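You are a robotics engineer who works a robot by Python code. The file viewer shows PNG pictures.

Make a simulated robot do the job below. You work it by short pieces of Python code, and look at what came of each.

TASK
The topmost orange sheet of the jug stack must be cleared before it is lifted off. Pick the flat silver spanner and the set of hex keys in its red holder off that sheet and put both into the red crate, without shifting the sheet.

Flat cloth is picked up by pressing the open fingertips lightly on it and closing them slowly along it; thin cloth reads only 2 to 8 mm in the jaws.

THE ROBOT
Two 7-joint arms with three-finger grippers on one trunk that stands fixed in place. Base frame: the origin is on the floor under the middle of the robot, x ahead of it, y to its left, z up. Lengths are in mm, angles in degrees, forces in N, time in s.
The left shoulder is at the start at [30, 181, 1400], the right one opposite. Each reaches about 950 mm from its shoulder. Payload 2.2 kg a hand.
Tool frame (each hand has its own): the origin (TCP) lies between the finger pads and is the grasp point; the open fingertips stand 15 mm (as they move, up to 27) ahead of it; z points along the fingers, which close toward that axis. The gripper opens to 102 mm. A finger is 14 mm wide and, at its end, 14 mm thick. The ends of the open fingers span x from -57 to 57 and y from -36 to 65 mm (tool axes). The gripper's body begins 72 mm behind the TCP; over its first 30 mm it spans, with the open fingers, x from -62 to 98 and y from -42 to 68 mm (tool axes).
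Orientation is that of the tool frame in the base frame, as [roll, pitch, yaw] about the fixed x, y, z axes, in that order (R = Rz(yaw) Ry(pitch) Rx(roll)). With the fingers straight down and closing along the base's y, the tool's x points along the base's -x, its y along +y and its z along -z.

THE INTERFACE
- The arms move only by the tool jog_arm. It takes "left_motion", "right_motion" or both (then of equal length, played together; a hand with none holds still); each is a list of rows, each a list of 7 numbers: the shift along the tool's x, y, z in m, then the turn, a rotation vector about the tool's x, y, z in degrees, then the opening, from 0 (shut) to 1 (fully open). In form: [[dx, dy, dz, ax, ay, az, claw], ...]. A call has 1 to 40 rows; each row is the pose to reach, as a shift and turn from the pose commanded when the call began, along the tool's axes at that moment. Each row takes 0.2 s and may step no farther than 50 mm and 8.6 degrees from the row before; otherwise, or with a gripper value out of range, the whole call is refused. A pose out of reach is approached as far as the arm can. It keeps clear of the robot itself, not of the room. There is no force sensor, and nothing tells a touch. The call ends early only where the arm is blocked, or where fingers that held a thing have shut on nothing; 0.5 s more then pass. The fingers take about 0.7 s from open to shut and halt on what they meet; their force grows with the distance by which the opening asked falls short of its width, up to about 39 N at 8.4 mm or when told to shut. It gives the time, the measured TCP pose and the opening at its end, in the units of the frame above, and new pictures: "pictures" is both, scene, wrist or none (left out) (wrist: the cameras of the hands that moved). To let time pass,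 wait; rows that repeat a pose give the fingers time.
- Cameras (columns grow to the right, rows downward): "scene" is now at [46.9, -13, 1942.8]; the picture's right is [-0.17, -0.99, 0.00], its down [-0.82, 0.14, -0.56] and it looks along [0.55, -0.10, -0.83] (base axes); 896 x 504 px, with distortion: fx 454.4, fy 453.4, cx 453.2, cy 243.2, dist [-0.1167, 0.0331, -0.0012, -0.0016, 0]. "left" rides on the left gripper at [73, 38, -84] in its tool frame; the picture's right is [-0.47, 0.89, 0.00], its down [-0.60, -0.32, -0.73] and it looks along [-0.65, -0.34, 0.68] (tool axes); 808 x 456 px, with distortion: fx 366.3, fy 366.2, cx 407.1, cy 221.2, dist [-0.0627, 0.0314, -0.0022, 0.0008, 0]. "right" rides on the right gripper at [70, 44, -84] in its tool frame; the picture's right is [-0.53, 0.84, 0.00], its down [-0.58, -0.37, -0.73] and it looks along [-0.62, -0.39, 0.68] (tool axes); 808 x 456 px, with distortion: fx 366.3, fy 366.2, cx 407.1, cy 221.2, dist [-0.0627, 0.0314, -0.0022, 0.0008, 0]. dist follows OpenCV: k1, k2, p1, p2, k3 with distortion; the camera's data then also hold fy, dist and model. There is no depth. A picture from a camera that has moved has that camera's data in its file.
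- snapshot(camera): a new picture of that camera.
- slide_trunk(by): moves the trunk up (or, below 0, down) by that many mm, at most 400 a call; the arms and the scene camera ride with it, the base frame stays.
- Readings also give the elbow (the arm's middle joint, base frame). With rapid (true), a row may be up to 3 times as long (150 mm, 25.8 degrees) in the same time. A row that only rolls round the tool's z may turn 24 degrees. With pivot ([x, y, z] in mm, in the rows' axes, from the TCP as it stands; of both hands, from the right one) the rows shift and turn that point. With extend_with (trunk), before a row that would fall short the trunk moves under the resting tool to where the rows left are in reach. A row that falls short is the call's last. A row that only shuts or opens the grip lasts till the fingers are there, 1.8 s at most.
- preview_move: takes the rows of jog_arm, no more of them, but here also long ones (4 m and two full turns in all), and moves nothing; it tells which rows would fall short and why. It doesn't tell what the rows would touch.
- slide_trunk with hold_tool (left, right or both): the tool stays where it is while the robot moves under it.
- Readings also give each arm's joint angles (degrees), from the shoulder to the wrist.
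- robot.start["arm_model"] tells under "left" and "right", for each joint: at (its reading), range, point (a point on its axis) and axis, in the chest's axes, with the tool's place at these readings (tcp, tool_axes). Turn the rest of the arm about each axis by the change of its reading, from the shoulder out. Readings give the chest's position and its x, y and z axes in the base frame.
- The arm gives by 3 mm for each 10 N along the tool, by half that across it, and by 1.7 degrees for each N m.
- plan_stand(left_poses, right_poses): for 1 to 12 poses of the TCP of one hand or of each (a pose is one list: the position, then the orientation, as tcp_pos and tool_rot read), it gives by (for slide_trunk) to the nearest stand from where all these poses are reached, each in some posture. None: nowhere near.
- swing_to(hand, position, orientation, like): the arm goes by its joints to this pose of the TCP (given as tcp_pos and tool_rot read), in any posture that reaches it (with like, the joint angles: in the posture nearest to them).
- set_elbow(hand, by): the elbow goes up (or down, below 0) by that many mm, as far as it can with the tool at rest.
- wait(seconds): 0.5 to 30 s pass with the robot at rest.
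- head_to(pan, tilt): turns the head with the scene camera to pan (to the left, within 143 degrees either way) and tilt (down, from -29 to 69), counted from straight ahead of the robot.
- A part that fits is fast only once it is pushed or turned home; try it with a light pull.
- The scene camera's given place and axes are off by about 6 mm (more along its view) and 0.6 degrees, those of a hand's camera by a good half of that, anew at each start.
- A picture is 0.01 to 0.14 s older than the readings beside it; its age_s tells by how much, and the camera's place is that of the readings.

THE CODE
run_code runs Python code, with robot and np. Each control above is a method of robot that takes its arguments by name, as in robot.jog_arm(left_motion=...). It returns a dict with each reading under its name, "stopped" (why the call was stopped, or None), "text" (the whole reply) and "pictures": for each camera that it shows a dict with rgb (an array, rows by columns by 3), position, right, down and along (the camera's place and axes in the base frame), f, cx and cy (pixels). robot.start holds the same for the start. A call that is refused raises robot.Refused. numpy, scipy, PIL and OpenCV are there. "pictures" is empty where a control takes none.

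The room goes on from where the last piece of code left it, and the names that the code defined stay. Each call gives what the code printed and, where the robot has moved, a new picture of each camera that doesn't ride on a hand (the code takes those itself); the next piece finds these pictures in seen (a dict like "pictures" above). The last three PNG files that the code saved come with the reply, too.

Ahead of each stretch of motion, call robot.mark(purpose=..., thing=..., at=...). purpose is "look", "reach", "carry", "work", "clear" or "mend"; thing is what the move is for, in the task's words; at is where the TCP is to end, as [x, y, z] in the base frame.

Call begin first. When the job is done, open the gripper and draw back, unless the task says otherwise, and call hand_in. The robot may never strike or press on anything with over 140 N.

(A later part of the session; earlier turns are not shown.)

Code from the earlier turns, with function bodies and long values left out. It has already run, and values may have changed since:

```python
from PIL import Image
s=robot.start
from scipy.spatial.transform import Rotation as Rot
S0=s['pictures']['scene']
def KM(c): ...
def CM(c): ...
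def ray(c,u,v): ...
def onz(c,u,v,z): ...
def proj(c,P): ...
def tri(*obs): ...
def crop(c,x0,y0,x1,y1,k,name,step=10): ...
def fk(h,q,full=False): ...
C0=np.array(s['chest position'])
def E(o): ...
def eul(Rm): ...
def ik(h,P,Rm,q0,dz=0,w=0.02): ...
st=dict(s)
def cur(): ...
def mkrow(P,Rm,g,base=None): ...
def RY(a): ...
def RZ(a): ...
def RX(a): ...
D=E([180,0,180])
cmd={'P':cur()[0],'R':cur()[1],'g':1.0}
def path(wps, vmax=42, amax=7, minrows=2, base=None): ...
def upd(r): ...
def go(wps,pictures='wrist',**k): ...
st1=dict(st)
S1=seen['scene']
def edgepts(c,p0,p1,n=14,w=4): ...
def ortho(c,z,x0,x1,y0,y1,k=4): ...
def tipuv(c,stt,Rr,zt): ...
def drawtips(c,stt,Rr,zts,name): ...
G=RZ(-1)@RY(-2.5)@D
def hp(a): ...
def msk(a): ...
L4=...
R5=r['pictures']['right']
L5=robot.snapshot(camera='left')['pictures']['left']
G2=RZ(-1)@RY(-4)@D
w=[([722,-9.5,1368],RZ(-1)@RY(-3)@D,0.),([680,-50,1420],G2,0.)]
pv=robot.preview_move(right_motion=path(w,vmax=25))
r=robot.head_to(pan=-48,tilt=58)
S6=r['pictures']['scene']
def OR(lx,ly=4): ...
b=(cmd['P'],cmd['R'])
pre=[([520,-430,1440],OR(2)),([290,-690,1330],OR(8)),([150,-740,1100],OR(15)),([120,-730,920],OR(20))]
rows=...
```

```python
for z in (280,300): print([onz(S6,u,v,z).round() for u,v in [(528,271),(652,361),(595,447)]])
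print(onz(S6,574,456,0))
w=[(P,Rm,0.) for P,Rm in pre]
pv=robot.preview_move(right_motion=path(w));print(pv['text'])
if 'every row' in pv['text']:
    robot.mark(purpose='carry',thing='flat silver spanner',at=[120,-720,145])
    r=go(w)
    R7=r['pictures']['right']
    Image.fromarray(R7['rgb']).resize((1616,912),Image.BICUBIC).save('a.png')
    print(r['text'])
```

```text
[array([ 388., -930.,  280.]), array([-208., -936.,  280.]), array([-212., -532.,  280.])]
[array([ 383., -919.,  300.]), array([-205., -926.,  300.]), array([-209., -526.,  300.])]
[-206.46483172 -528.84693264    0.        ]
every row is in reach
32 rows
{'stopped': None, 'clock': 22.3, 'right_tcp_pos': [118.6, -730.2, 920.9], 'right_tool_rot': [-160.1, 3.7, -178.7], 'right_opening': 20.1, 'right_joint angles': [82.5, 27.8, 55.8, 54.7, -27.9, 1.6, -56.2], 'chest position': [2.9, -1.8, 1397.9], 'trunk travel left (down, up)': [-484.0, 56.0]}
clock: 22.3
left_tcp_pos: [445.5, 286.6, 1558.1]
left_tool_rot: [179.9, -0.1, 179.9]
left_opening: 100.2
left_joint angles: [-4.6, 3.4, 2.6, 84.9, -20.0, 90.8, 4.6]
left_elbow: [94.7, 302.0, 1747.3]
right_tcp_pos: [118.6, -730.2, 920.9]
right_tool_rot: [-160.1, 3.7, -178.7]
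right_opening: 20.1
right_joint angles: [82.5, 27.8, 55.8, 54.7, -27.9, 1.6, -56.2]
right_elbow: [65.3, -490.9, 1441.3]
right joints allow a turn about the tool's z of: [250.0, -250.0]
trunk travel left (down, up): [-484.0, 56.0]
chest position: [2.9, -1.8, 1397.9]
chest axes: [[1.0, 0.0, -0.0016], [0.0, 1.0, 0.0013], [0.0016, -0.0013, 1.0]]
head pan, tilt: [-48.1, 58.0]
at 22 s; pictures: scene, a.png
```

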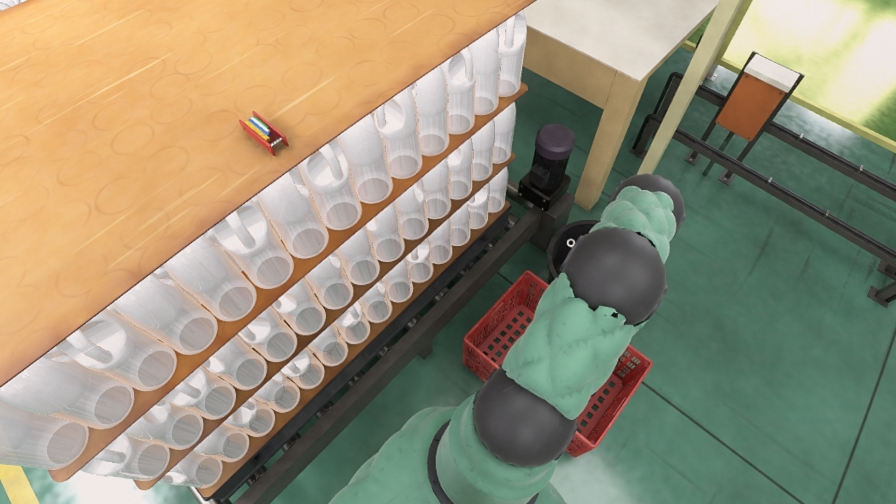

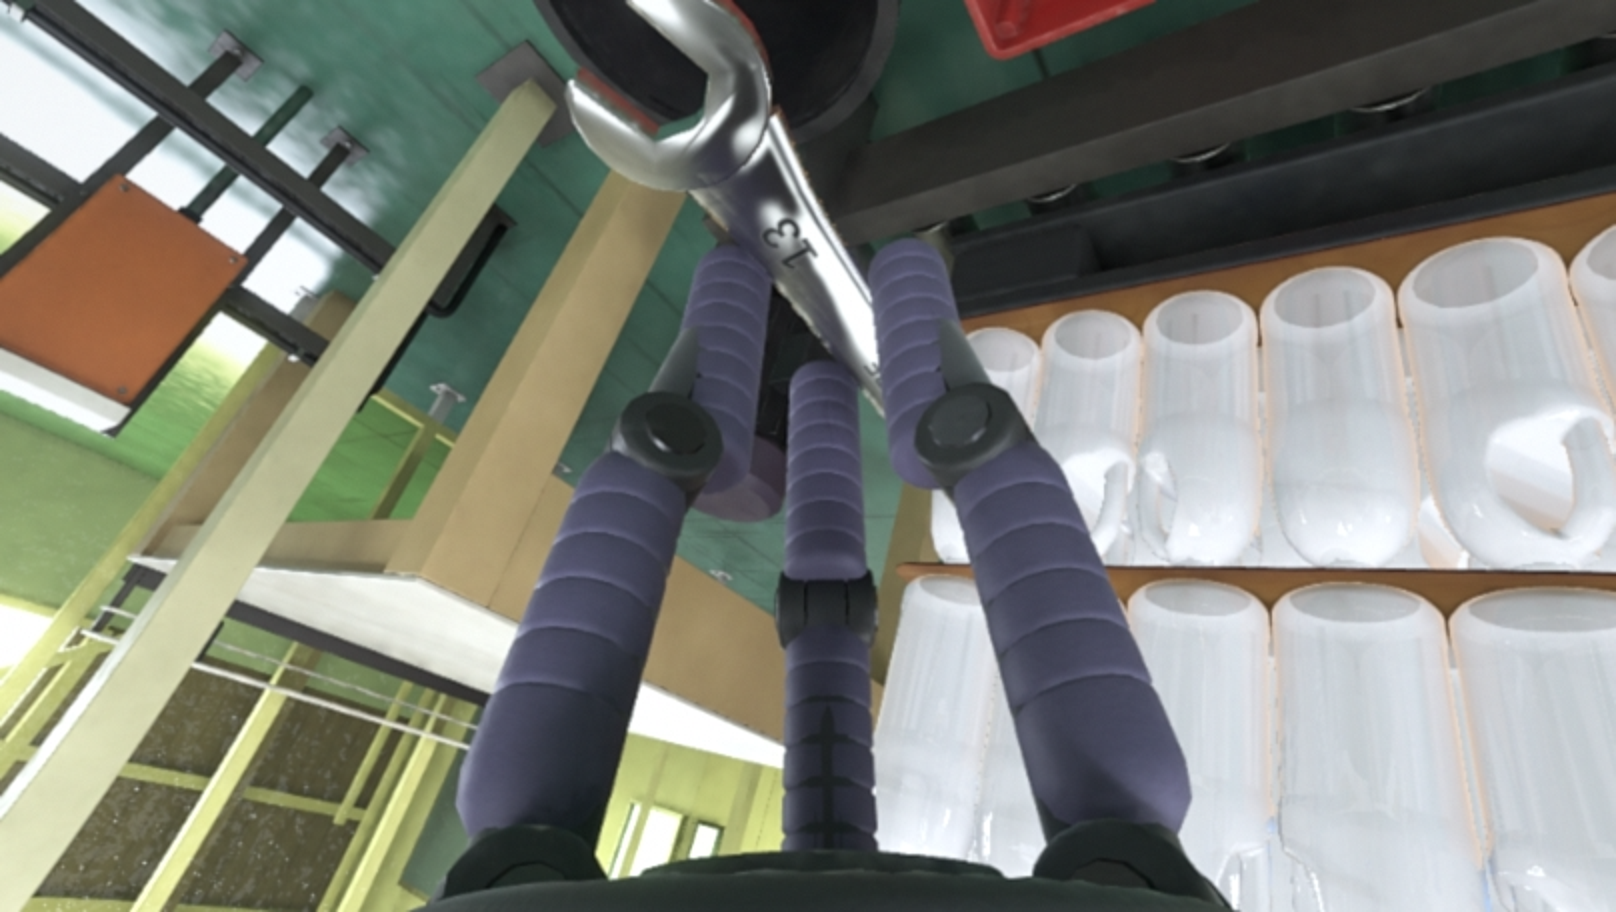

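```python
robot.mark(purpose='carry',thing='flat silver spanner',at=[120,-720,145])
r=robot.slide_trunk(by=-400);upd(r)
if r['stopped'] is None:
    r=robot.slide_trunk(by=r['trunk travel left (down, up)'][0]);upd(r)
print(r['text'])
R8=robot.snapshot(camera='right')['pictures']['right'];L8=robot.snapshot(camera='left')['pictures']['left'];S8=robot.snapshot(camera='scene')['pictures']['scene']
Image.fromarray(R8['rgb']).resize((1616,912),Image.BICUBIC).save('a.png')
Image.fromarray(L8['rgb']).resize((1616,912),Image.BICUBIC).save('b.png')
Image.fromarray(S8['rgb']).resize((1792,1008),Image.BICUBIC).save('c.png')
```

```text
{'stopped': None, 'clock': 27.8, 'right_tcp_pos': [118.2, -730.0, 521.4], 'right_tool_rot': [-160.1, 3.7, -178.7], 'right_opening': 20.1, 'right_joint angles': [82.4, 28.3, 55.2, 55.0, -32.3, 1.6, -51.8], 'chest position': [1.8, -0.7, 999.1], 'trunk travel left (down, up)': [-84.0, 456.0]}
{'stopped': None, 'clock': 29.6, 'right_tcp_pos': [117.3, -730.5, 436.6], 'right_tool_rot': [-160.1, 3.7, -178.7], 'right_opening': 20.1, 'right_joint angles': [82.4, 28.3, 55.3, 54.8, -29.8, 1.6, -54.3], 'chest position': [1.7, -1.1, 914.8], 'trunk travel left (down, up)': [0.0, 540.0]}
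clock: 29.6
left_tcp_pos: [445.1, 286.0, 1073.3]
left_tool_rot: [179.9, -0.1, 179.9]
left_opening: 100.2
left_joint angles: [-4.6, 6.0, -2.5, 87.8, -20.0, 90.4, 4.7]
left_elbow: [96.6, 300.0, 1269.3]
right_tcp_pos: [117.3, -730.5, 436.6]
right_tool_rot: [-160.1, 3.7, -178.7]
right_opening: 20.1
right_joint angles: [82.4, 28.3, 55.3, 54.8, -29.8, 1.6, -54.3]
right_elbow: [67.1, -491.7, 961.1]
trunk travel left (down, up): [0.0, 540.0]
chest position: [1.7, -1.1, 914.8]
chest axes: [[1.0, 0.0, -0.0016], [0.0, 1.0, 0.0014], [0.0016, -0.0014, 1.0]]
head pan, tilt: [-48.1, 58.0]
at 30 s; pictures: scene, a.png, b.png, c.png
```

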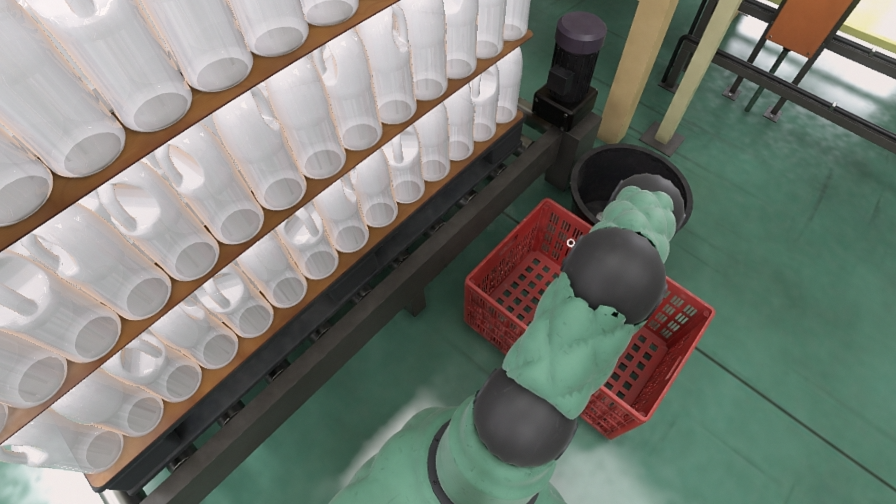

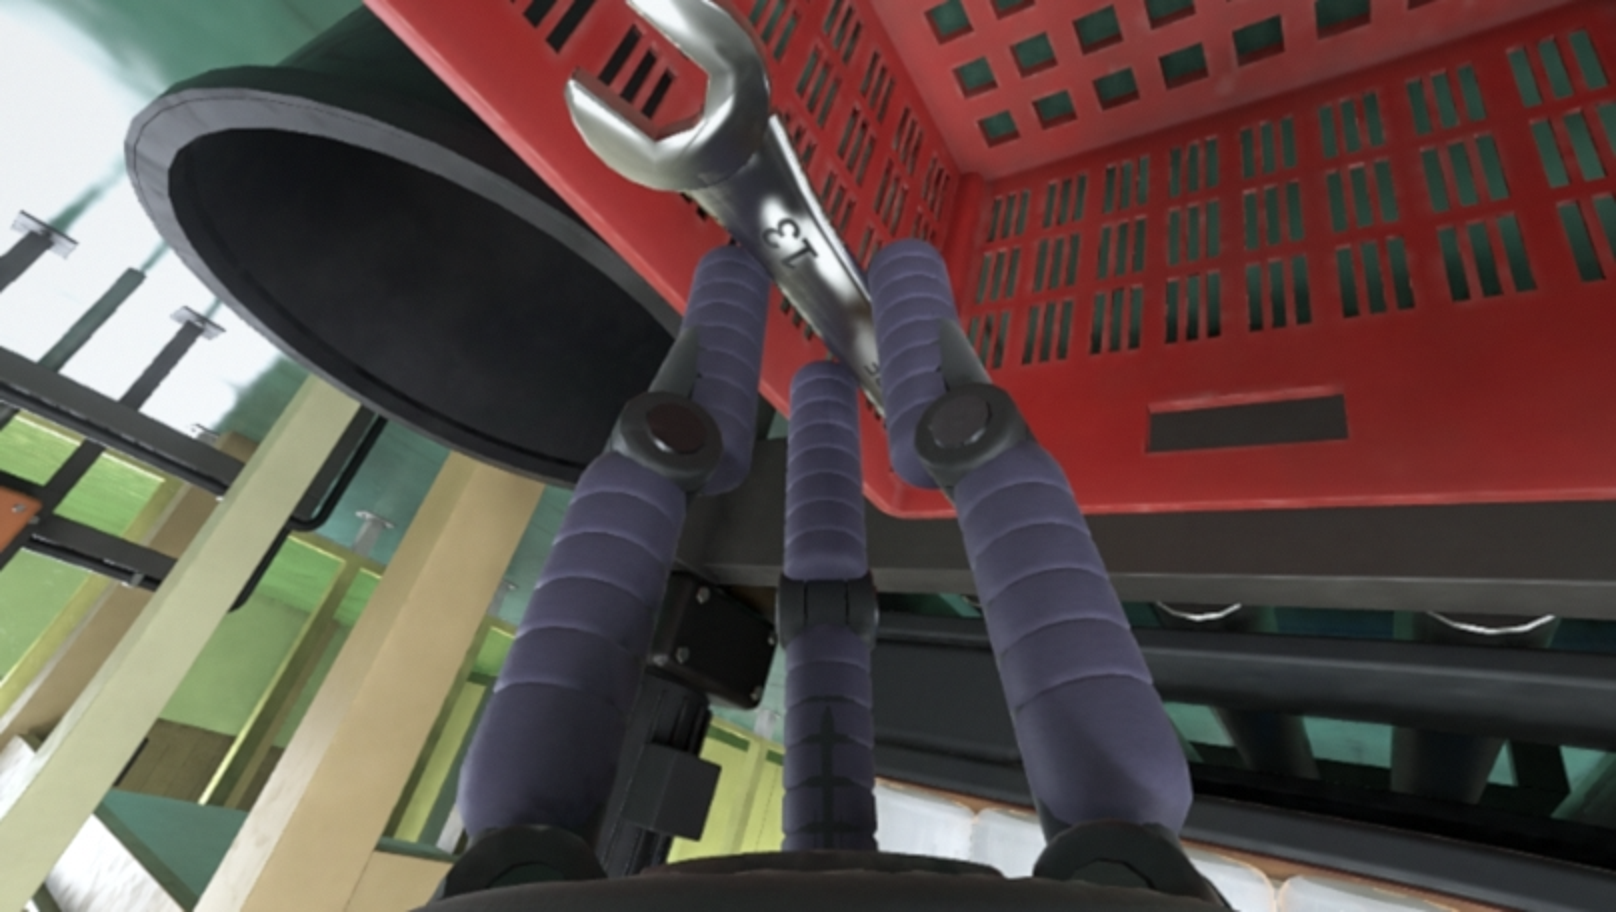

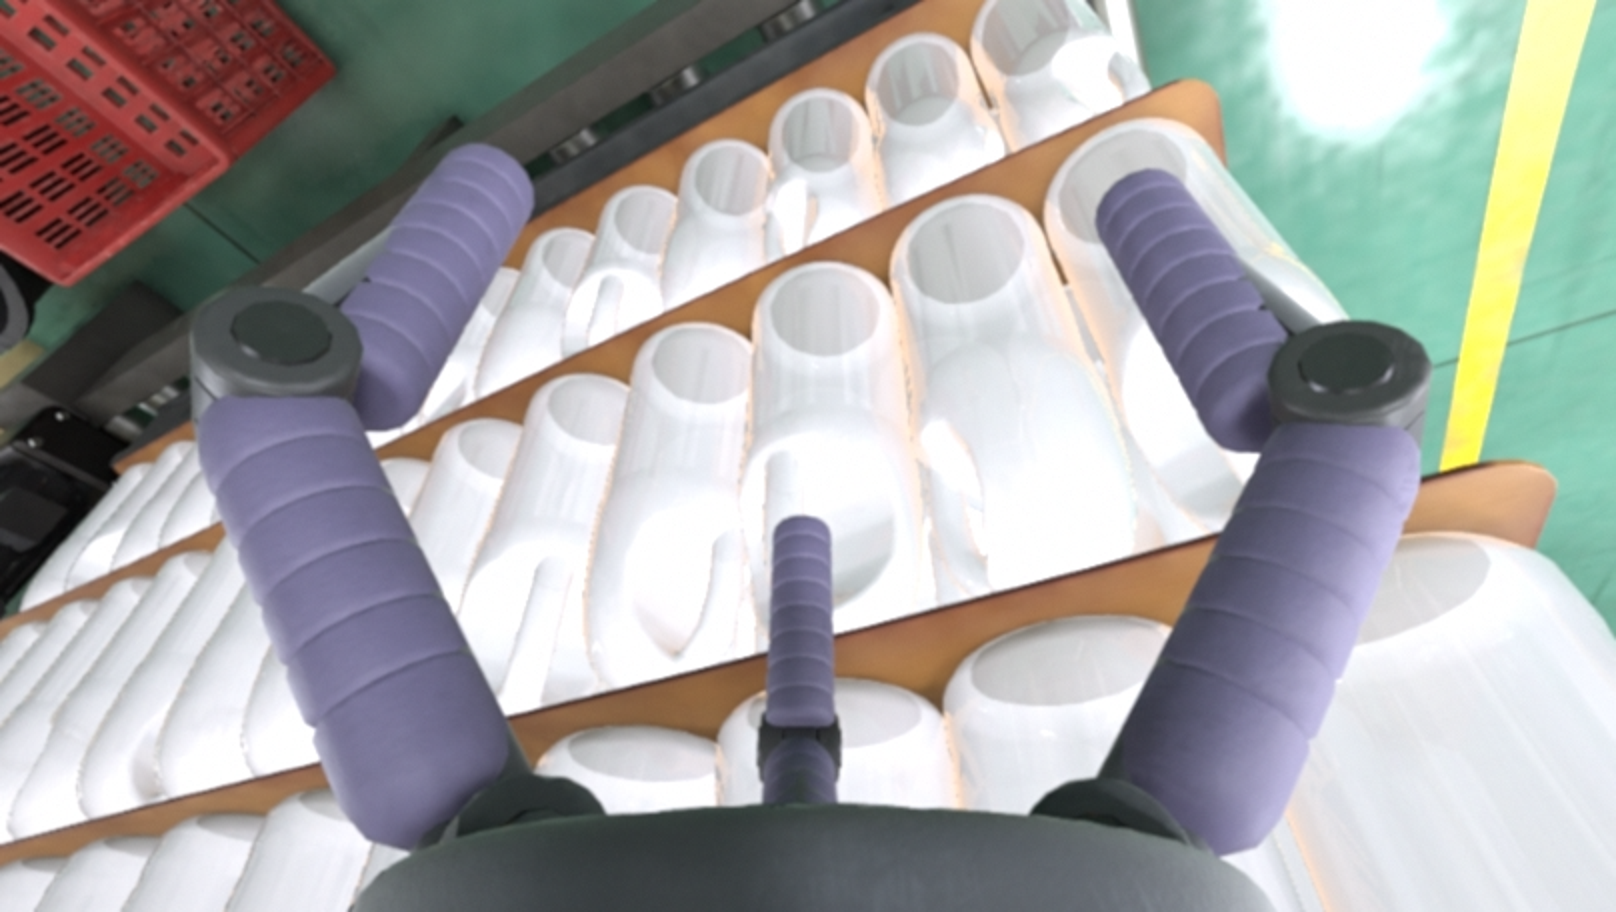

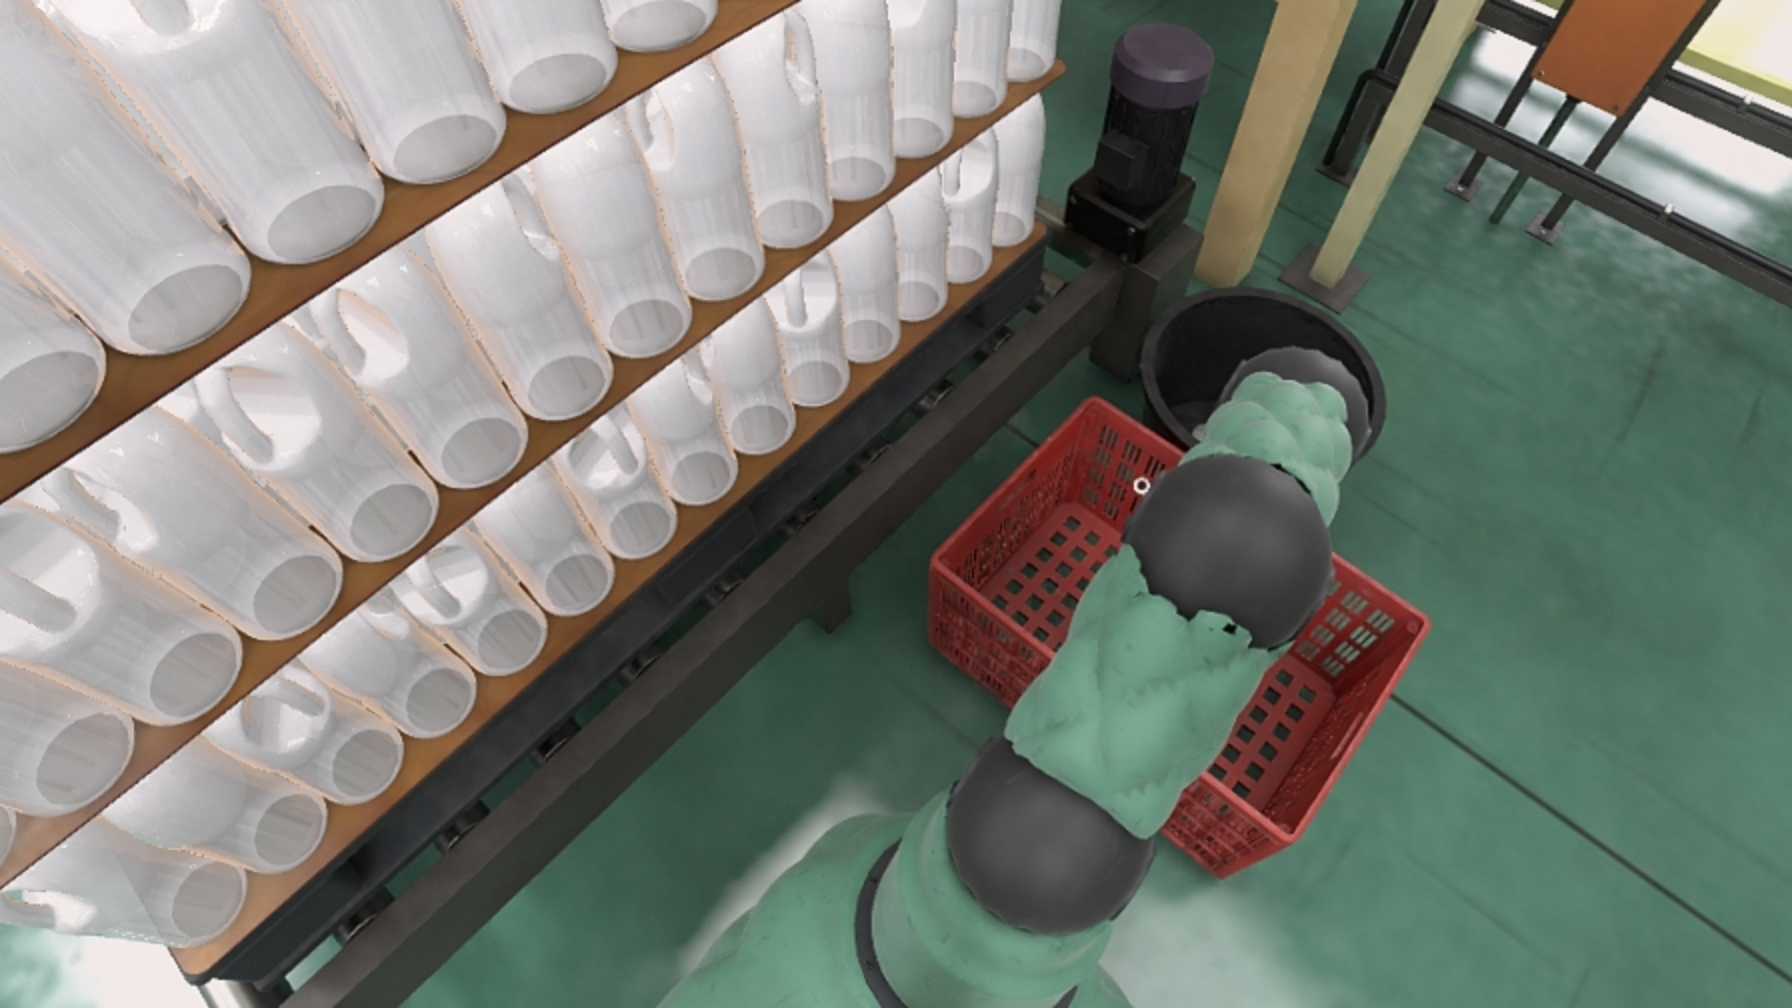

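```python
cmd['P']=cmd['P']-[0,0,484]
print('near front rim',tri((S8,466.5,279.5),(L8,114,82),(S0,577,397)))
print('far front rim',tri((S8,547,199.5),(L8,33,142),(R8,447,257),(R7,500,28)))
print('near back rim',tri((S8,646.5,419.5),(S6,595,447)),onz(S8,646.5,419.5,300))
print('floor corner',tri((S8,464.5,320),(L8,167,35)))
print('hole',tri((S8,536.3,261.5),(R8,498.5,64)))
print([onz(S8,u,v,300).round() for u,v in[(466,279.5),(470,279),(525,327),(600,388),(644,416)]])
def intool(c,a):
    P=np.array(a['right_tcp_pos']);Rm=E(a['right_tool_rot']);d=dict(c)
    d['position']=Rm.T@(c['position']-P)
    for k in('right','down','along'):d[k]=Rm.T@c[k]
    return d
print('box',tri((intool(S0,s),724,98),(intool(S1,st1),458,40)))
print('box corner',tri((intool(S0,s),706,111),(intool(S1,st1),449,50)))
crop(S0,690,40,860,240,5,'a.png');crop(S1,430,0,540,140,6,'b.png');crop(L4,220,290,380,456,5,'c.png')
for y,lx in((-700,22),(-700,18),(-710,22),(-710,25),(-720,25),(-690,15),(-690,18)):
  for z in range(110,200,4):
    t=robot.preview_move(right_motion=path([([120,y,z],OR(lx),0.)]))['text']
    if 'every row' in t:
        Rm=OR(lx);rim=Rm.T@(np.array([120-10,-540,300])-[120,y,z])
        print(y,lx,z,'rim in tool',rim.round(),'cam',(Rm@[70,44,-84]+[120,y,z]).round());break
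```

```text
near front rim (array([ 399. , -534.1,  280.2]), [2.8, 2.0, 4.7])
far front rim (array([ 391.5, -892.4,  311.1]), [15.2, 6.9, 2.6, 7.3])
near back rim (array([-209.6, -530. ,  289.5]), [1.4, 1.4]) [-206.2383183  -526.29603569  300.        ]
floor corner (array([ 392.5, -529.6,  -19.7]), [0.6, 0.6])
hole (array([ 327.4, -837.6,   54.3]), [6.2, 6.2])
[array([ 391., -524.,  300.]), array([ 384., -532.,  300.]), array([ 176., -521.,  300.]), array([ -71., -516.,  300.]), array([-197., -530.,  300.])]
box (array([ -44.9,   25.2, -105.4]), [0.1, 0.1])
box corner (array([-45.3,  38.7, -89.7]), [0.1, 0.1])
-700 22 122 rim in tool [  -6.   82. -225.] cam [  44. -630.  179.]
-700 18 130 rim in tool [  -5.  100. -211.] cam [  44. -634.  191.]
-710 22 130 rim in tool [  -5.   94. -221.] cam [  44. -640.  187.]
-710 25 130 rim in tool [  -6.   82. -226.] cam [  44. -637.  183.]
-720 25 134 rim in tool [  -6.   93. -227.] cam [  44. -647.  187.]
-690 15 126 rim in tool [  -4.  100. -207.] cam [  44. -627.  191.]
-690 18 122 rim in tool [  -5.   88. -216.] cam [  44. -624.  183.]
at 30 s; pictures: scene, a.png, b.png, c.png
```

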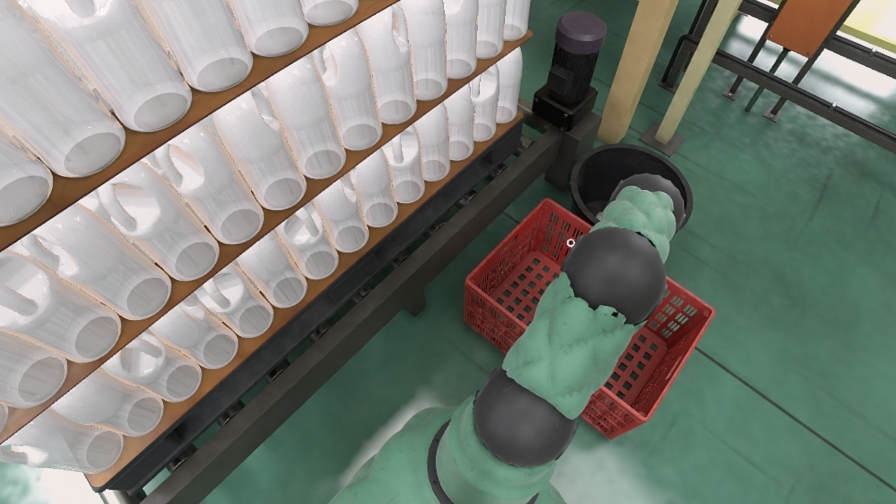

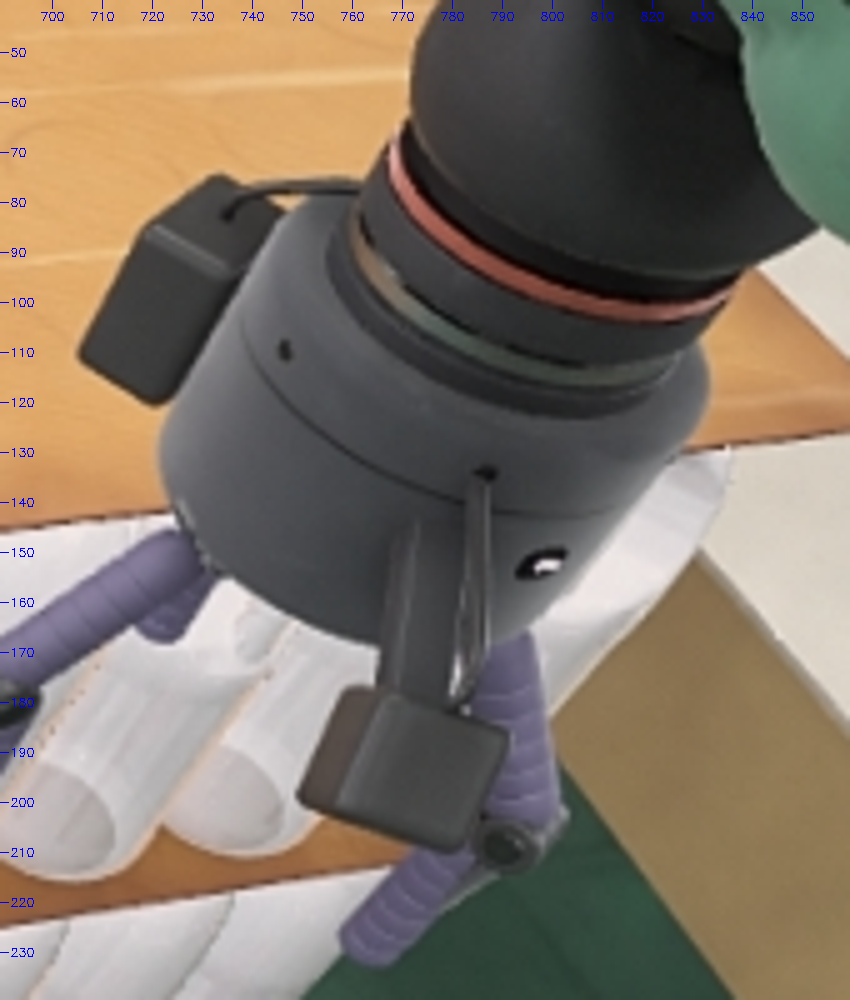

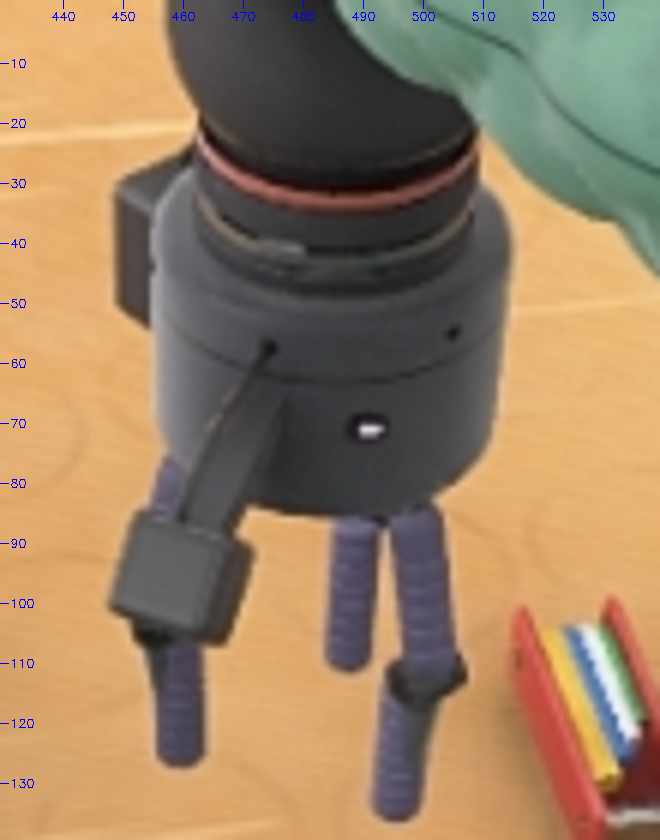

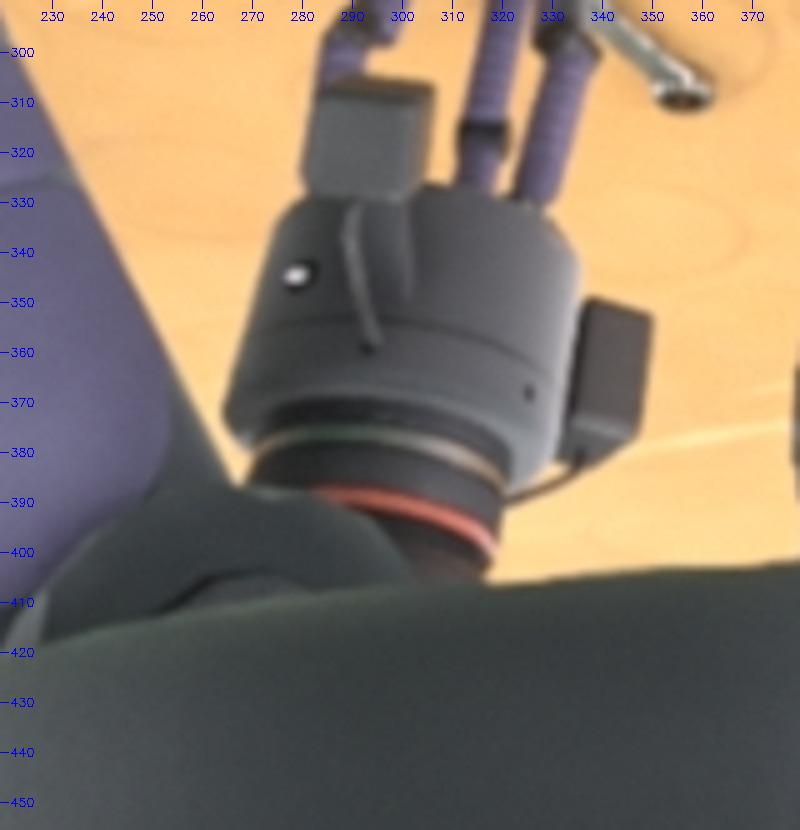

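```python
def sim(wps,dz,q=None,**k):
    q=np.array(st['right_joint angles']) if q is None else q
    P0,Rb=(k['base'][:2] if 'base' in k else (cmd['P'],cmd['R']))
    for row in path(wps,**k):
        P=P0+Rb@np.array(row[:3])*1000;Rm=Rb@Rot.from_rotvec(row[3:6],degrees=True).as_matrix()
        q,e=ik('right',P,Rm,q,dz,w=0.05);p,rr,pts=fk('right',q,True);pts=np.r_[pts,[p]]+C0+[0,0,dz]
        seg=np.concatenate([np.linspace(pts[i],pts[i+1],30) for i in(4,5,6)])
        print(P.round(),q.round(),round(e,1),'rim dist',np.hypot(seg[:,1]+540,np.maximum(seg[:,2]-300,0)).min().round())
for x,y,z,lx,ly in((130,-680,120,17,5.5),(130,-675,118,17,5.5),(130,-670,114,16,5.5)):
    w=[([x,y,z],OR(lx,ly),0.)]
    print(robot.preview_move(right_motion=path(w))['text']);sim(w,-484)
```

```text
every row is in reach
[ 120. -728.  421.] [ 82.  30.  58.  50. -31.   2. -54.] 0.0 rim dist 223.0
[ 121. -723.  391.] [ 82.  35.  59.  45. -31.   2. -53.] 0.0 rim dist 204.0
[ 123. -717.  353.] [ 82.  42.  58.  40. -31.   1. -53.] 0.0 rim dist 185.0
[ 124. -711.  316.] [ 82.  50.  55.  36. -31.   1. -53.] 0.0 rim dist 167.0
[ 125. -705.  278.] [ 82.  59.  49.  33. -31.   0. -53.] 0.0 rim dist 150.0
[ 126. -699.  240.] [ 83.  68.  41.  32. -31.  -0. -53.] 0.0 rim dist 133.0
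[ 127. -693.  203.] [ 83.  80.  29.  34. -32.  -1. -52.] 0.1 rim dist 116.0
[ 129. -687.  165.] [ 83.  96.   7.  40. -35.  -1. -49.] 0.3 rim dist 100.0
[ 130. -682.  135.] [ 83. 105.  10.  21.   6.   7. -90.] 0.4 rim dist 87.0
[ 130. -680.  120.] [ 83. 118.  -4.  17.   5.  12. -89.] 0.4 rim dist 81.0
every row is in reach
[ 120. -727.  421.] [ 82.  30.  58.  50. -31.   2. -54.] 0.0 rim dist 223.0
[ 121. -722.  391.] [ 82.  35.  59.  45. -31.   2. -53.] 0.0 rim dist 203.0
[ 123. -716.  353.] [ 82.  42.  58.  39. -31.   1. -53.] 0.0 rim dist 183.0
[ 124. -709.  315.] [ 82.  50.  56.  35. -31.   1. -53.] 0.0 rim dist 165.0
[ 125. -702.  277.] [ 82.  58.  50.  32. -31.   0. -53.] 0.0 rim dist 147.0
[ 126. -696.  239.] [ 82.  68.  43.  31. -31.  -0. -53.] 0.0 rim dist 129.0
[ 127. -689.  201.] [ 83.  79.  31.  32. -32.  -1. -52.] 0.1 rim dist 112.0
[ 129. -683.  163.] [ 83.  94.  11.  38. -34.  -1. -50.] 0.2 rim dist 95.0
[ 130. -678.  133.] [ 83. 110. -11.  43. -58.  -1. -26.] 5.4 rim dist 78.0
[ 130. -675.  118.] [  83.  117.  -12.   31. -164.   -6.   80.] 4.1 rim dist 74.0
every row is in reach
[ 120. -727.  421.] [ 82.  30.  58.  50. -31.   2. -54.] 0.0 rim dist 223.0
[ 121. -721.  390.] [ 82.  35.  59.  45. -31.   2. -53.] 0.0 rim dist 203.0
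[ 123. -714.  352.] [ 82.  42.  58.  40. -31.   1. -53.] 0.0 rim dist 182.0
[ 124. -707.  313.] [ 82.  50.  55.  36. -31.   1. -53.] 0.0 rim dist 163.0
[ 125. -700.  275.] [ 82.  59.  49.  34. -31.   0. -53.] 0.0 rim dist 144.0
[ 126. -693.  237.] [ 82.  69.  41.  33. -31.  -0. -53.] 0.0 rim dist 127.0
[ 127. -686.  198.] [ 83.  81.  28.  35. -32.  -1. -52.] 0.1 rim dist 109.0
[ 129. -679.  160.] [ 83.  97.   5.  42. -36.  -1. -48.] 0.3 rim dist 93.0
[ 130. -673.  129.] [ 83. 106.   9.  21.   7.   7. -91.] 0.4 rim dist 80.0
[ 130. -670.  114.] [ 83. 118.  -4.  18.   5.  12. -89.] 0.8 rim dist 73.0
at 30 s; pictures: scene
```

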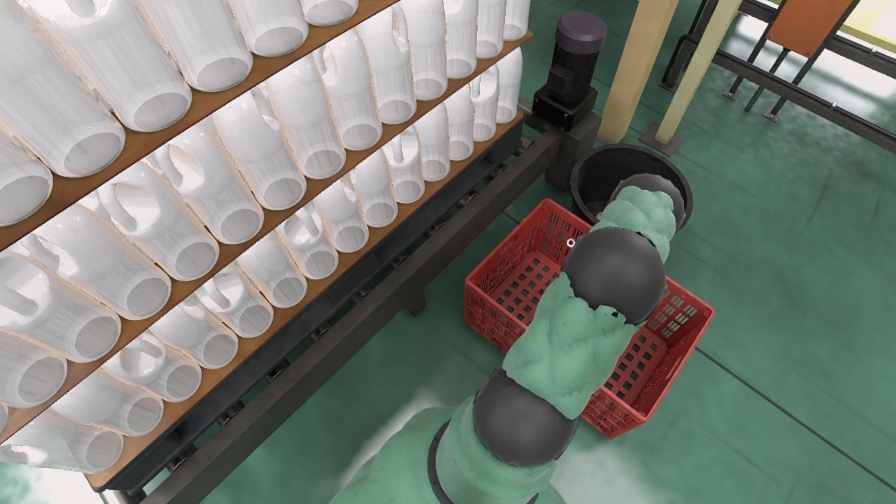

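```python
w=[([123,-714,340],OR(15,4.3),0.),([128,-673,120],OR(15,4.8),0.)]
pv=robot.preview_move(right_motion=path(w,vmax=34));print(pv['text']);sim(w,-484,vmax=34)
if 'every row' in pv['text']:
    robot.mark(purpose='carry',thing='flat silver spanner',at=[128,-673,120])
    r=go(w,vmax=34)
    R9=r['pictures']['right'];L9=robot.snapshot(camera='left')['pictures']['left']
    Image.fromarray(R9['rgb']).resize((1616,912),Image.BICUBIC).save('a.png')
    crop(L9,0,0,240,160,5,'b.png',20)
```

```text
every row is in reach
[ 120. -728.  424.] [ 82.  31.  54.  54. -30.   2. -54.] 0.0 rim dist 225.0
[ 121. -724.  399.] [ 82.  38.  46.  56. -28.   1. -56.] 0.1 rim dist 209.0
[ 122. -719.  369.] [ 82.  47.  37.  60. -27.   1. -57.] 0.1 rim dist 192.0
[ 123. -714.  339.] [ 82.  53.  33.  58. -27.   0. -57.] 0.0 rim dist 178.0
[ 124. -708.  308.] [ 82.  58.  33.  54. -27.   0. -57.] 0.0 rim dist 165.0
[ 125. -703.  278.] [ 82.  64.  31.  50. -27.  -0. -57.] 0.0 rim dist 152.0
[ 125. -697.  247.] [ 83.  71.  26.  47. -27.  -0. -57.] 0.0 rim dist 138.0
[ 126. -692.  217.] [ 83.  80.  19.  46. -28.  -0. -56.] 0.1 rim dist 125.0
[ 127. -686.  187.] [ 83.  91.   5.  49. -29.  -1. -55.] 0.2 rim dist 112.0
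[ 127. -680.  156.] [ 83.  97.   8.  36.   3.   4. -87.] 0.6 rim dist 98.0
[ 128. -675.  132.] [ 83. 107.   2.  28.   3.   8. -87.] 0.0 rim dist 87.0
[ 128. -673.  120.] [ 83. 116.  -4.  21.   2.  12. -86.] 0.1 rim dist 82.0
12 rows
{'stopped': None, 'clock': 34.1, 'right_tcp_pos': [127.1, -670.5, 121.0], 'right_tool_rot': [-165.2, 4.7, -178.6], 'right_opening': 20.1, 'right_joint angles': [82.7, 111.3, 6.5, 13.8, 3.0, 13.2, -87.2], 'chest position': [2.4, -0.4, 914.0], 'trunk travel left (down, up)': [0.0, 540.0]}
at 34 s; pictures: scene, a.png, b.png
```

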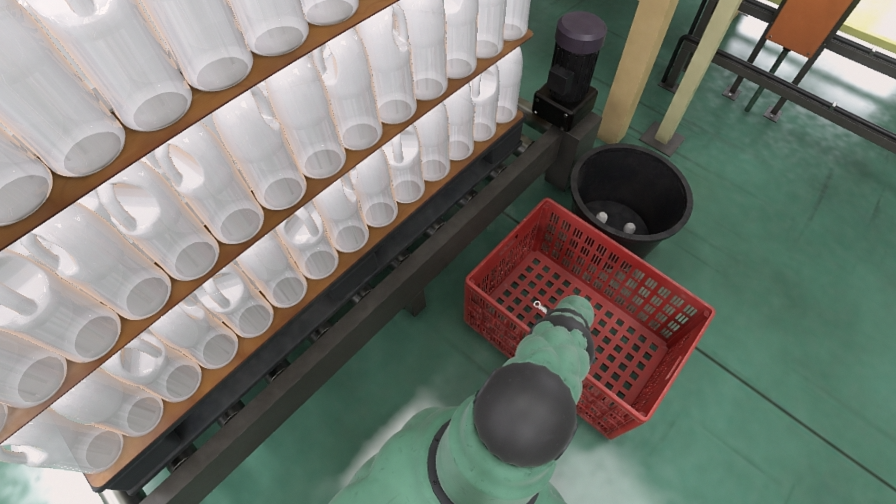

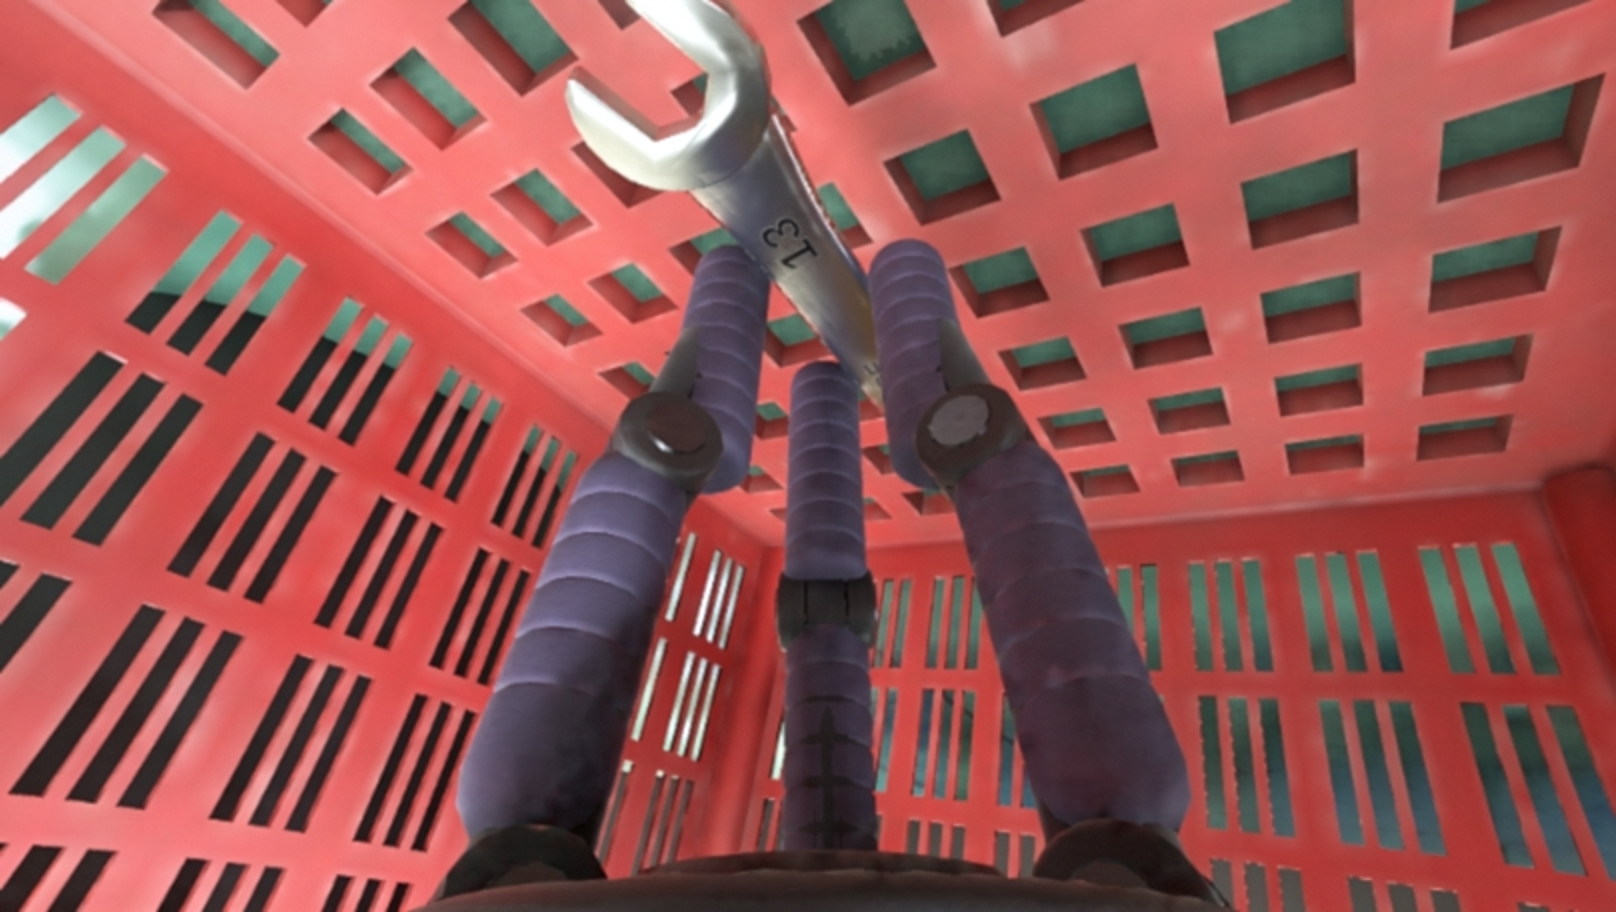

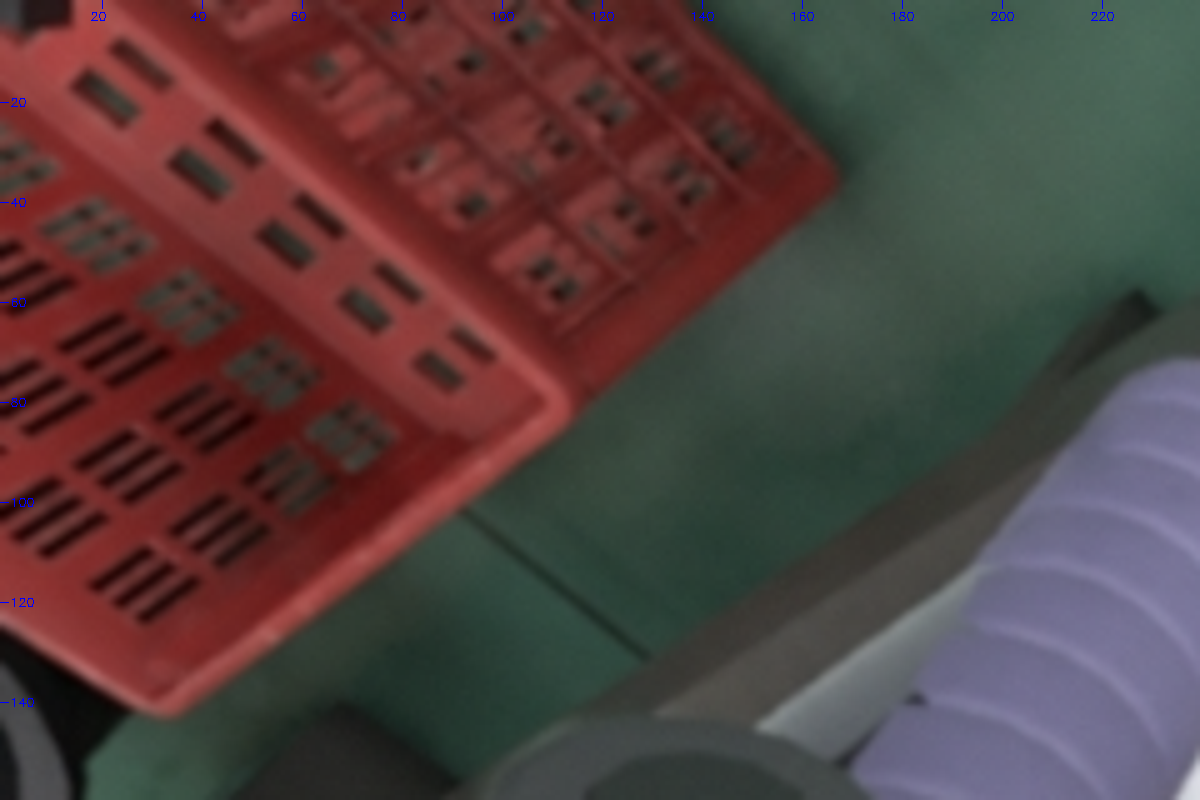

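```python
print('floor corner',tri((R8,482,88),(R9,385,273)))
print('hole5',tri((R8,629.5,21.5),(R9,603.5,234)),tri((R8,629.5,21.5),(R9,552,240)),tri((R8,629.5,21.5),(R9,662,227)))
for z in (10,15): print([onz(R9,u,v,z).round() for u,v in[(770,243),(806,232),(385,273),(732,219),(662,227),(603,234),(757,70),(100,62)]])
for y,lx in((-655,18),(-650,18),(-645,18),(-650,20)):
  for z in range(90,130,2):
    t=robot.preview_move(right_motion=path([([128,y,z],OR(lx,5),0.)]))['text']
    if 'every row' in t:
        Rm=OR(lx,5);print(y,lx,z,(Rm.T@(np.array([110,-515,300])-[128,y,z])).round());break
```

```text
floor corner (array([ 380.9, -888.2,   12.7]), [0.5, 0.5])
hole5 (array([ 361.8, -657.6,    3. ]), [20.6, 20.6]) (array([ 354.6, -678.5,    9.3]), [0.7, 0.7]) (array([ 336.4, -635.8,   27.1]), [41.7, 41.7])
[array([ 400., -524.,   10.]), array([ 387., -507.,   10.]), array([ 386., -893.,   10.]), array([ 355., -550.,   10.]), array([ 354., -594.,   10.]), array([ 354., -636.,   10.]), array([ 217., -550.,   10.]), array([  48., -893.,   10.])]
[array([ 390., -527.,   15.]), array([ 377., -510.,   15.]), array([ 376., -885.,   15.]), array([ 346., -552.,   15.]), array([ 345., -594.,   15.]), array([ 345., -636.,   15.]), array([ 213., -552.,   15.]), array([  48., -885.,   15.])]
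-655 18 96 [  -3.   70. -238.]
-650 18 94 [  -3.   65. -238.]
-645 18 92 [  -3.   59. -239.]
-650 20 92 [  -3.   56. -242.]
at 34 s; pictures: scene
```

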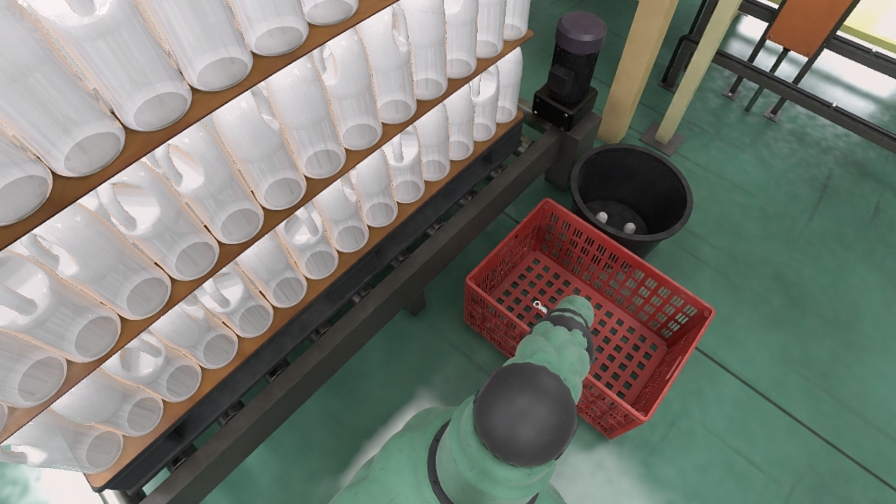

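```python
w=[([128,-655,99],OR(17,5),0.)]
pv=robot.preview_move(right_motion=path(w,minrows=3));print(pv['text'])
if 'every row' in pv['text']:
    robot.mark(purpose='carry',thing='flat silver spanner',at=[128,-655,99])
    r=go(w,minrows=3,pictures='none')
    if r['stopped'] is None:
        robot.mark(purpose='clear',thing='flat silver spanner',at=[128,-655,99])
        r=robot.jog_arm(right_motion=[[0,0,0,0,0,0,.45]],pictures='wrist');cmd['g']=.45;upd(r)
        R10=r['pictures']['right']
        Image.fromarray(R10['rgb']).resize((1616,912),Image.BICUBIC).save('a.png')
```

```text
every row is in reach
3 rows
{'stopped': None, 'clock': 35.4, 'right_tcp_pos': [128.4, -652.3, 101.0], 'right_tool_rot': [-163.1, 4.8, -178.4], 'right_opening': 20.1, 'right_joint angles': [82.5, 116.6, 0.9, 17.0, 4.7, 8.3, -88.8], 'chest position': [2.4, -0.4, 913.5], 'trunk travel left (down, up)': [0.0, 540.0]}
{'stopped': None, 'clock': 36.6, 'right_tcp_pos': [128.7, -652.8, 101.1], 'right_tool_rot': [-163.2, 4.8, -178.4], 'right_opening': 44.2, 'right_joint angles': [82.5, 117.1, 0.2, 17.0, 4.1, 8.6, -88.1], 'chest position': [2.4, -0.3, 913.5], 'trunk travel left (down, up)': [0.0, 540.0]}
at 37 s; pictures: scene, a.png
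```

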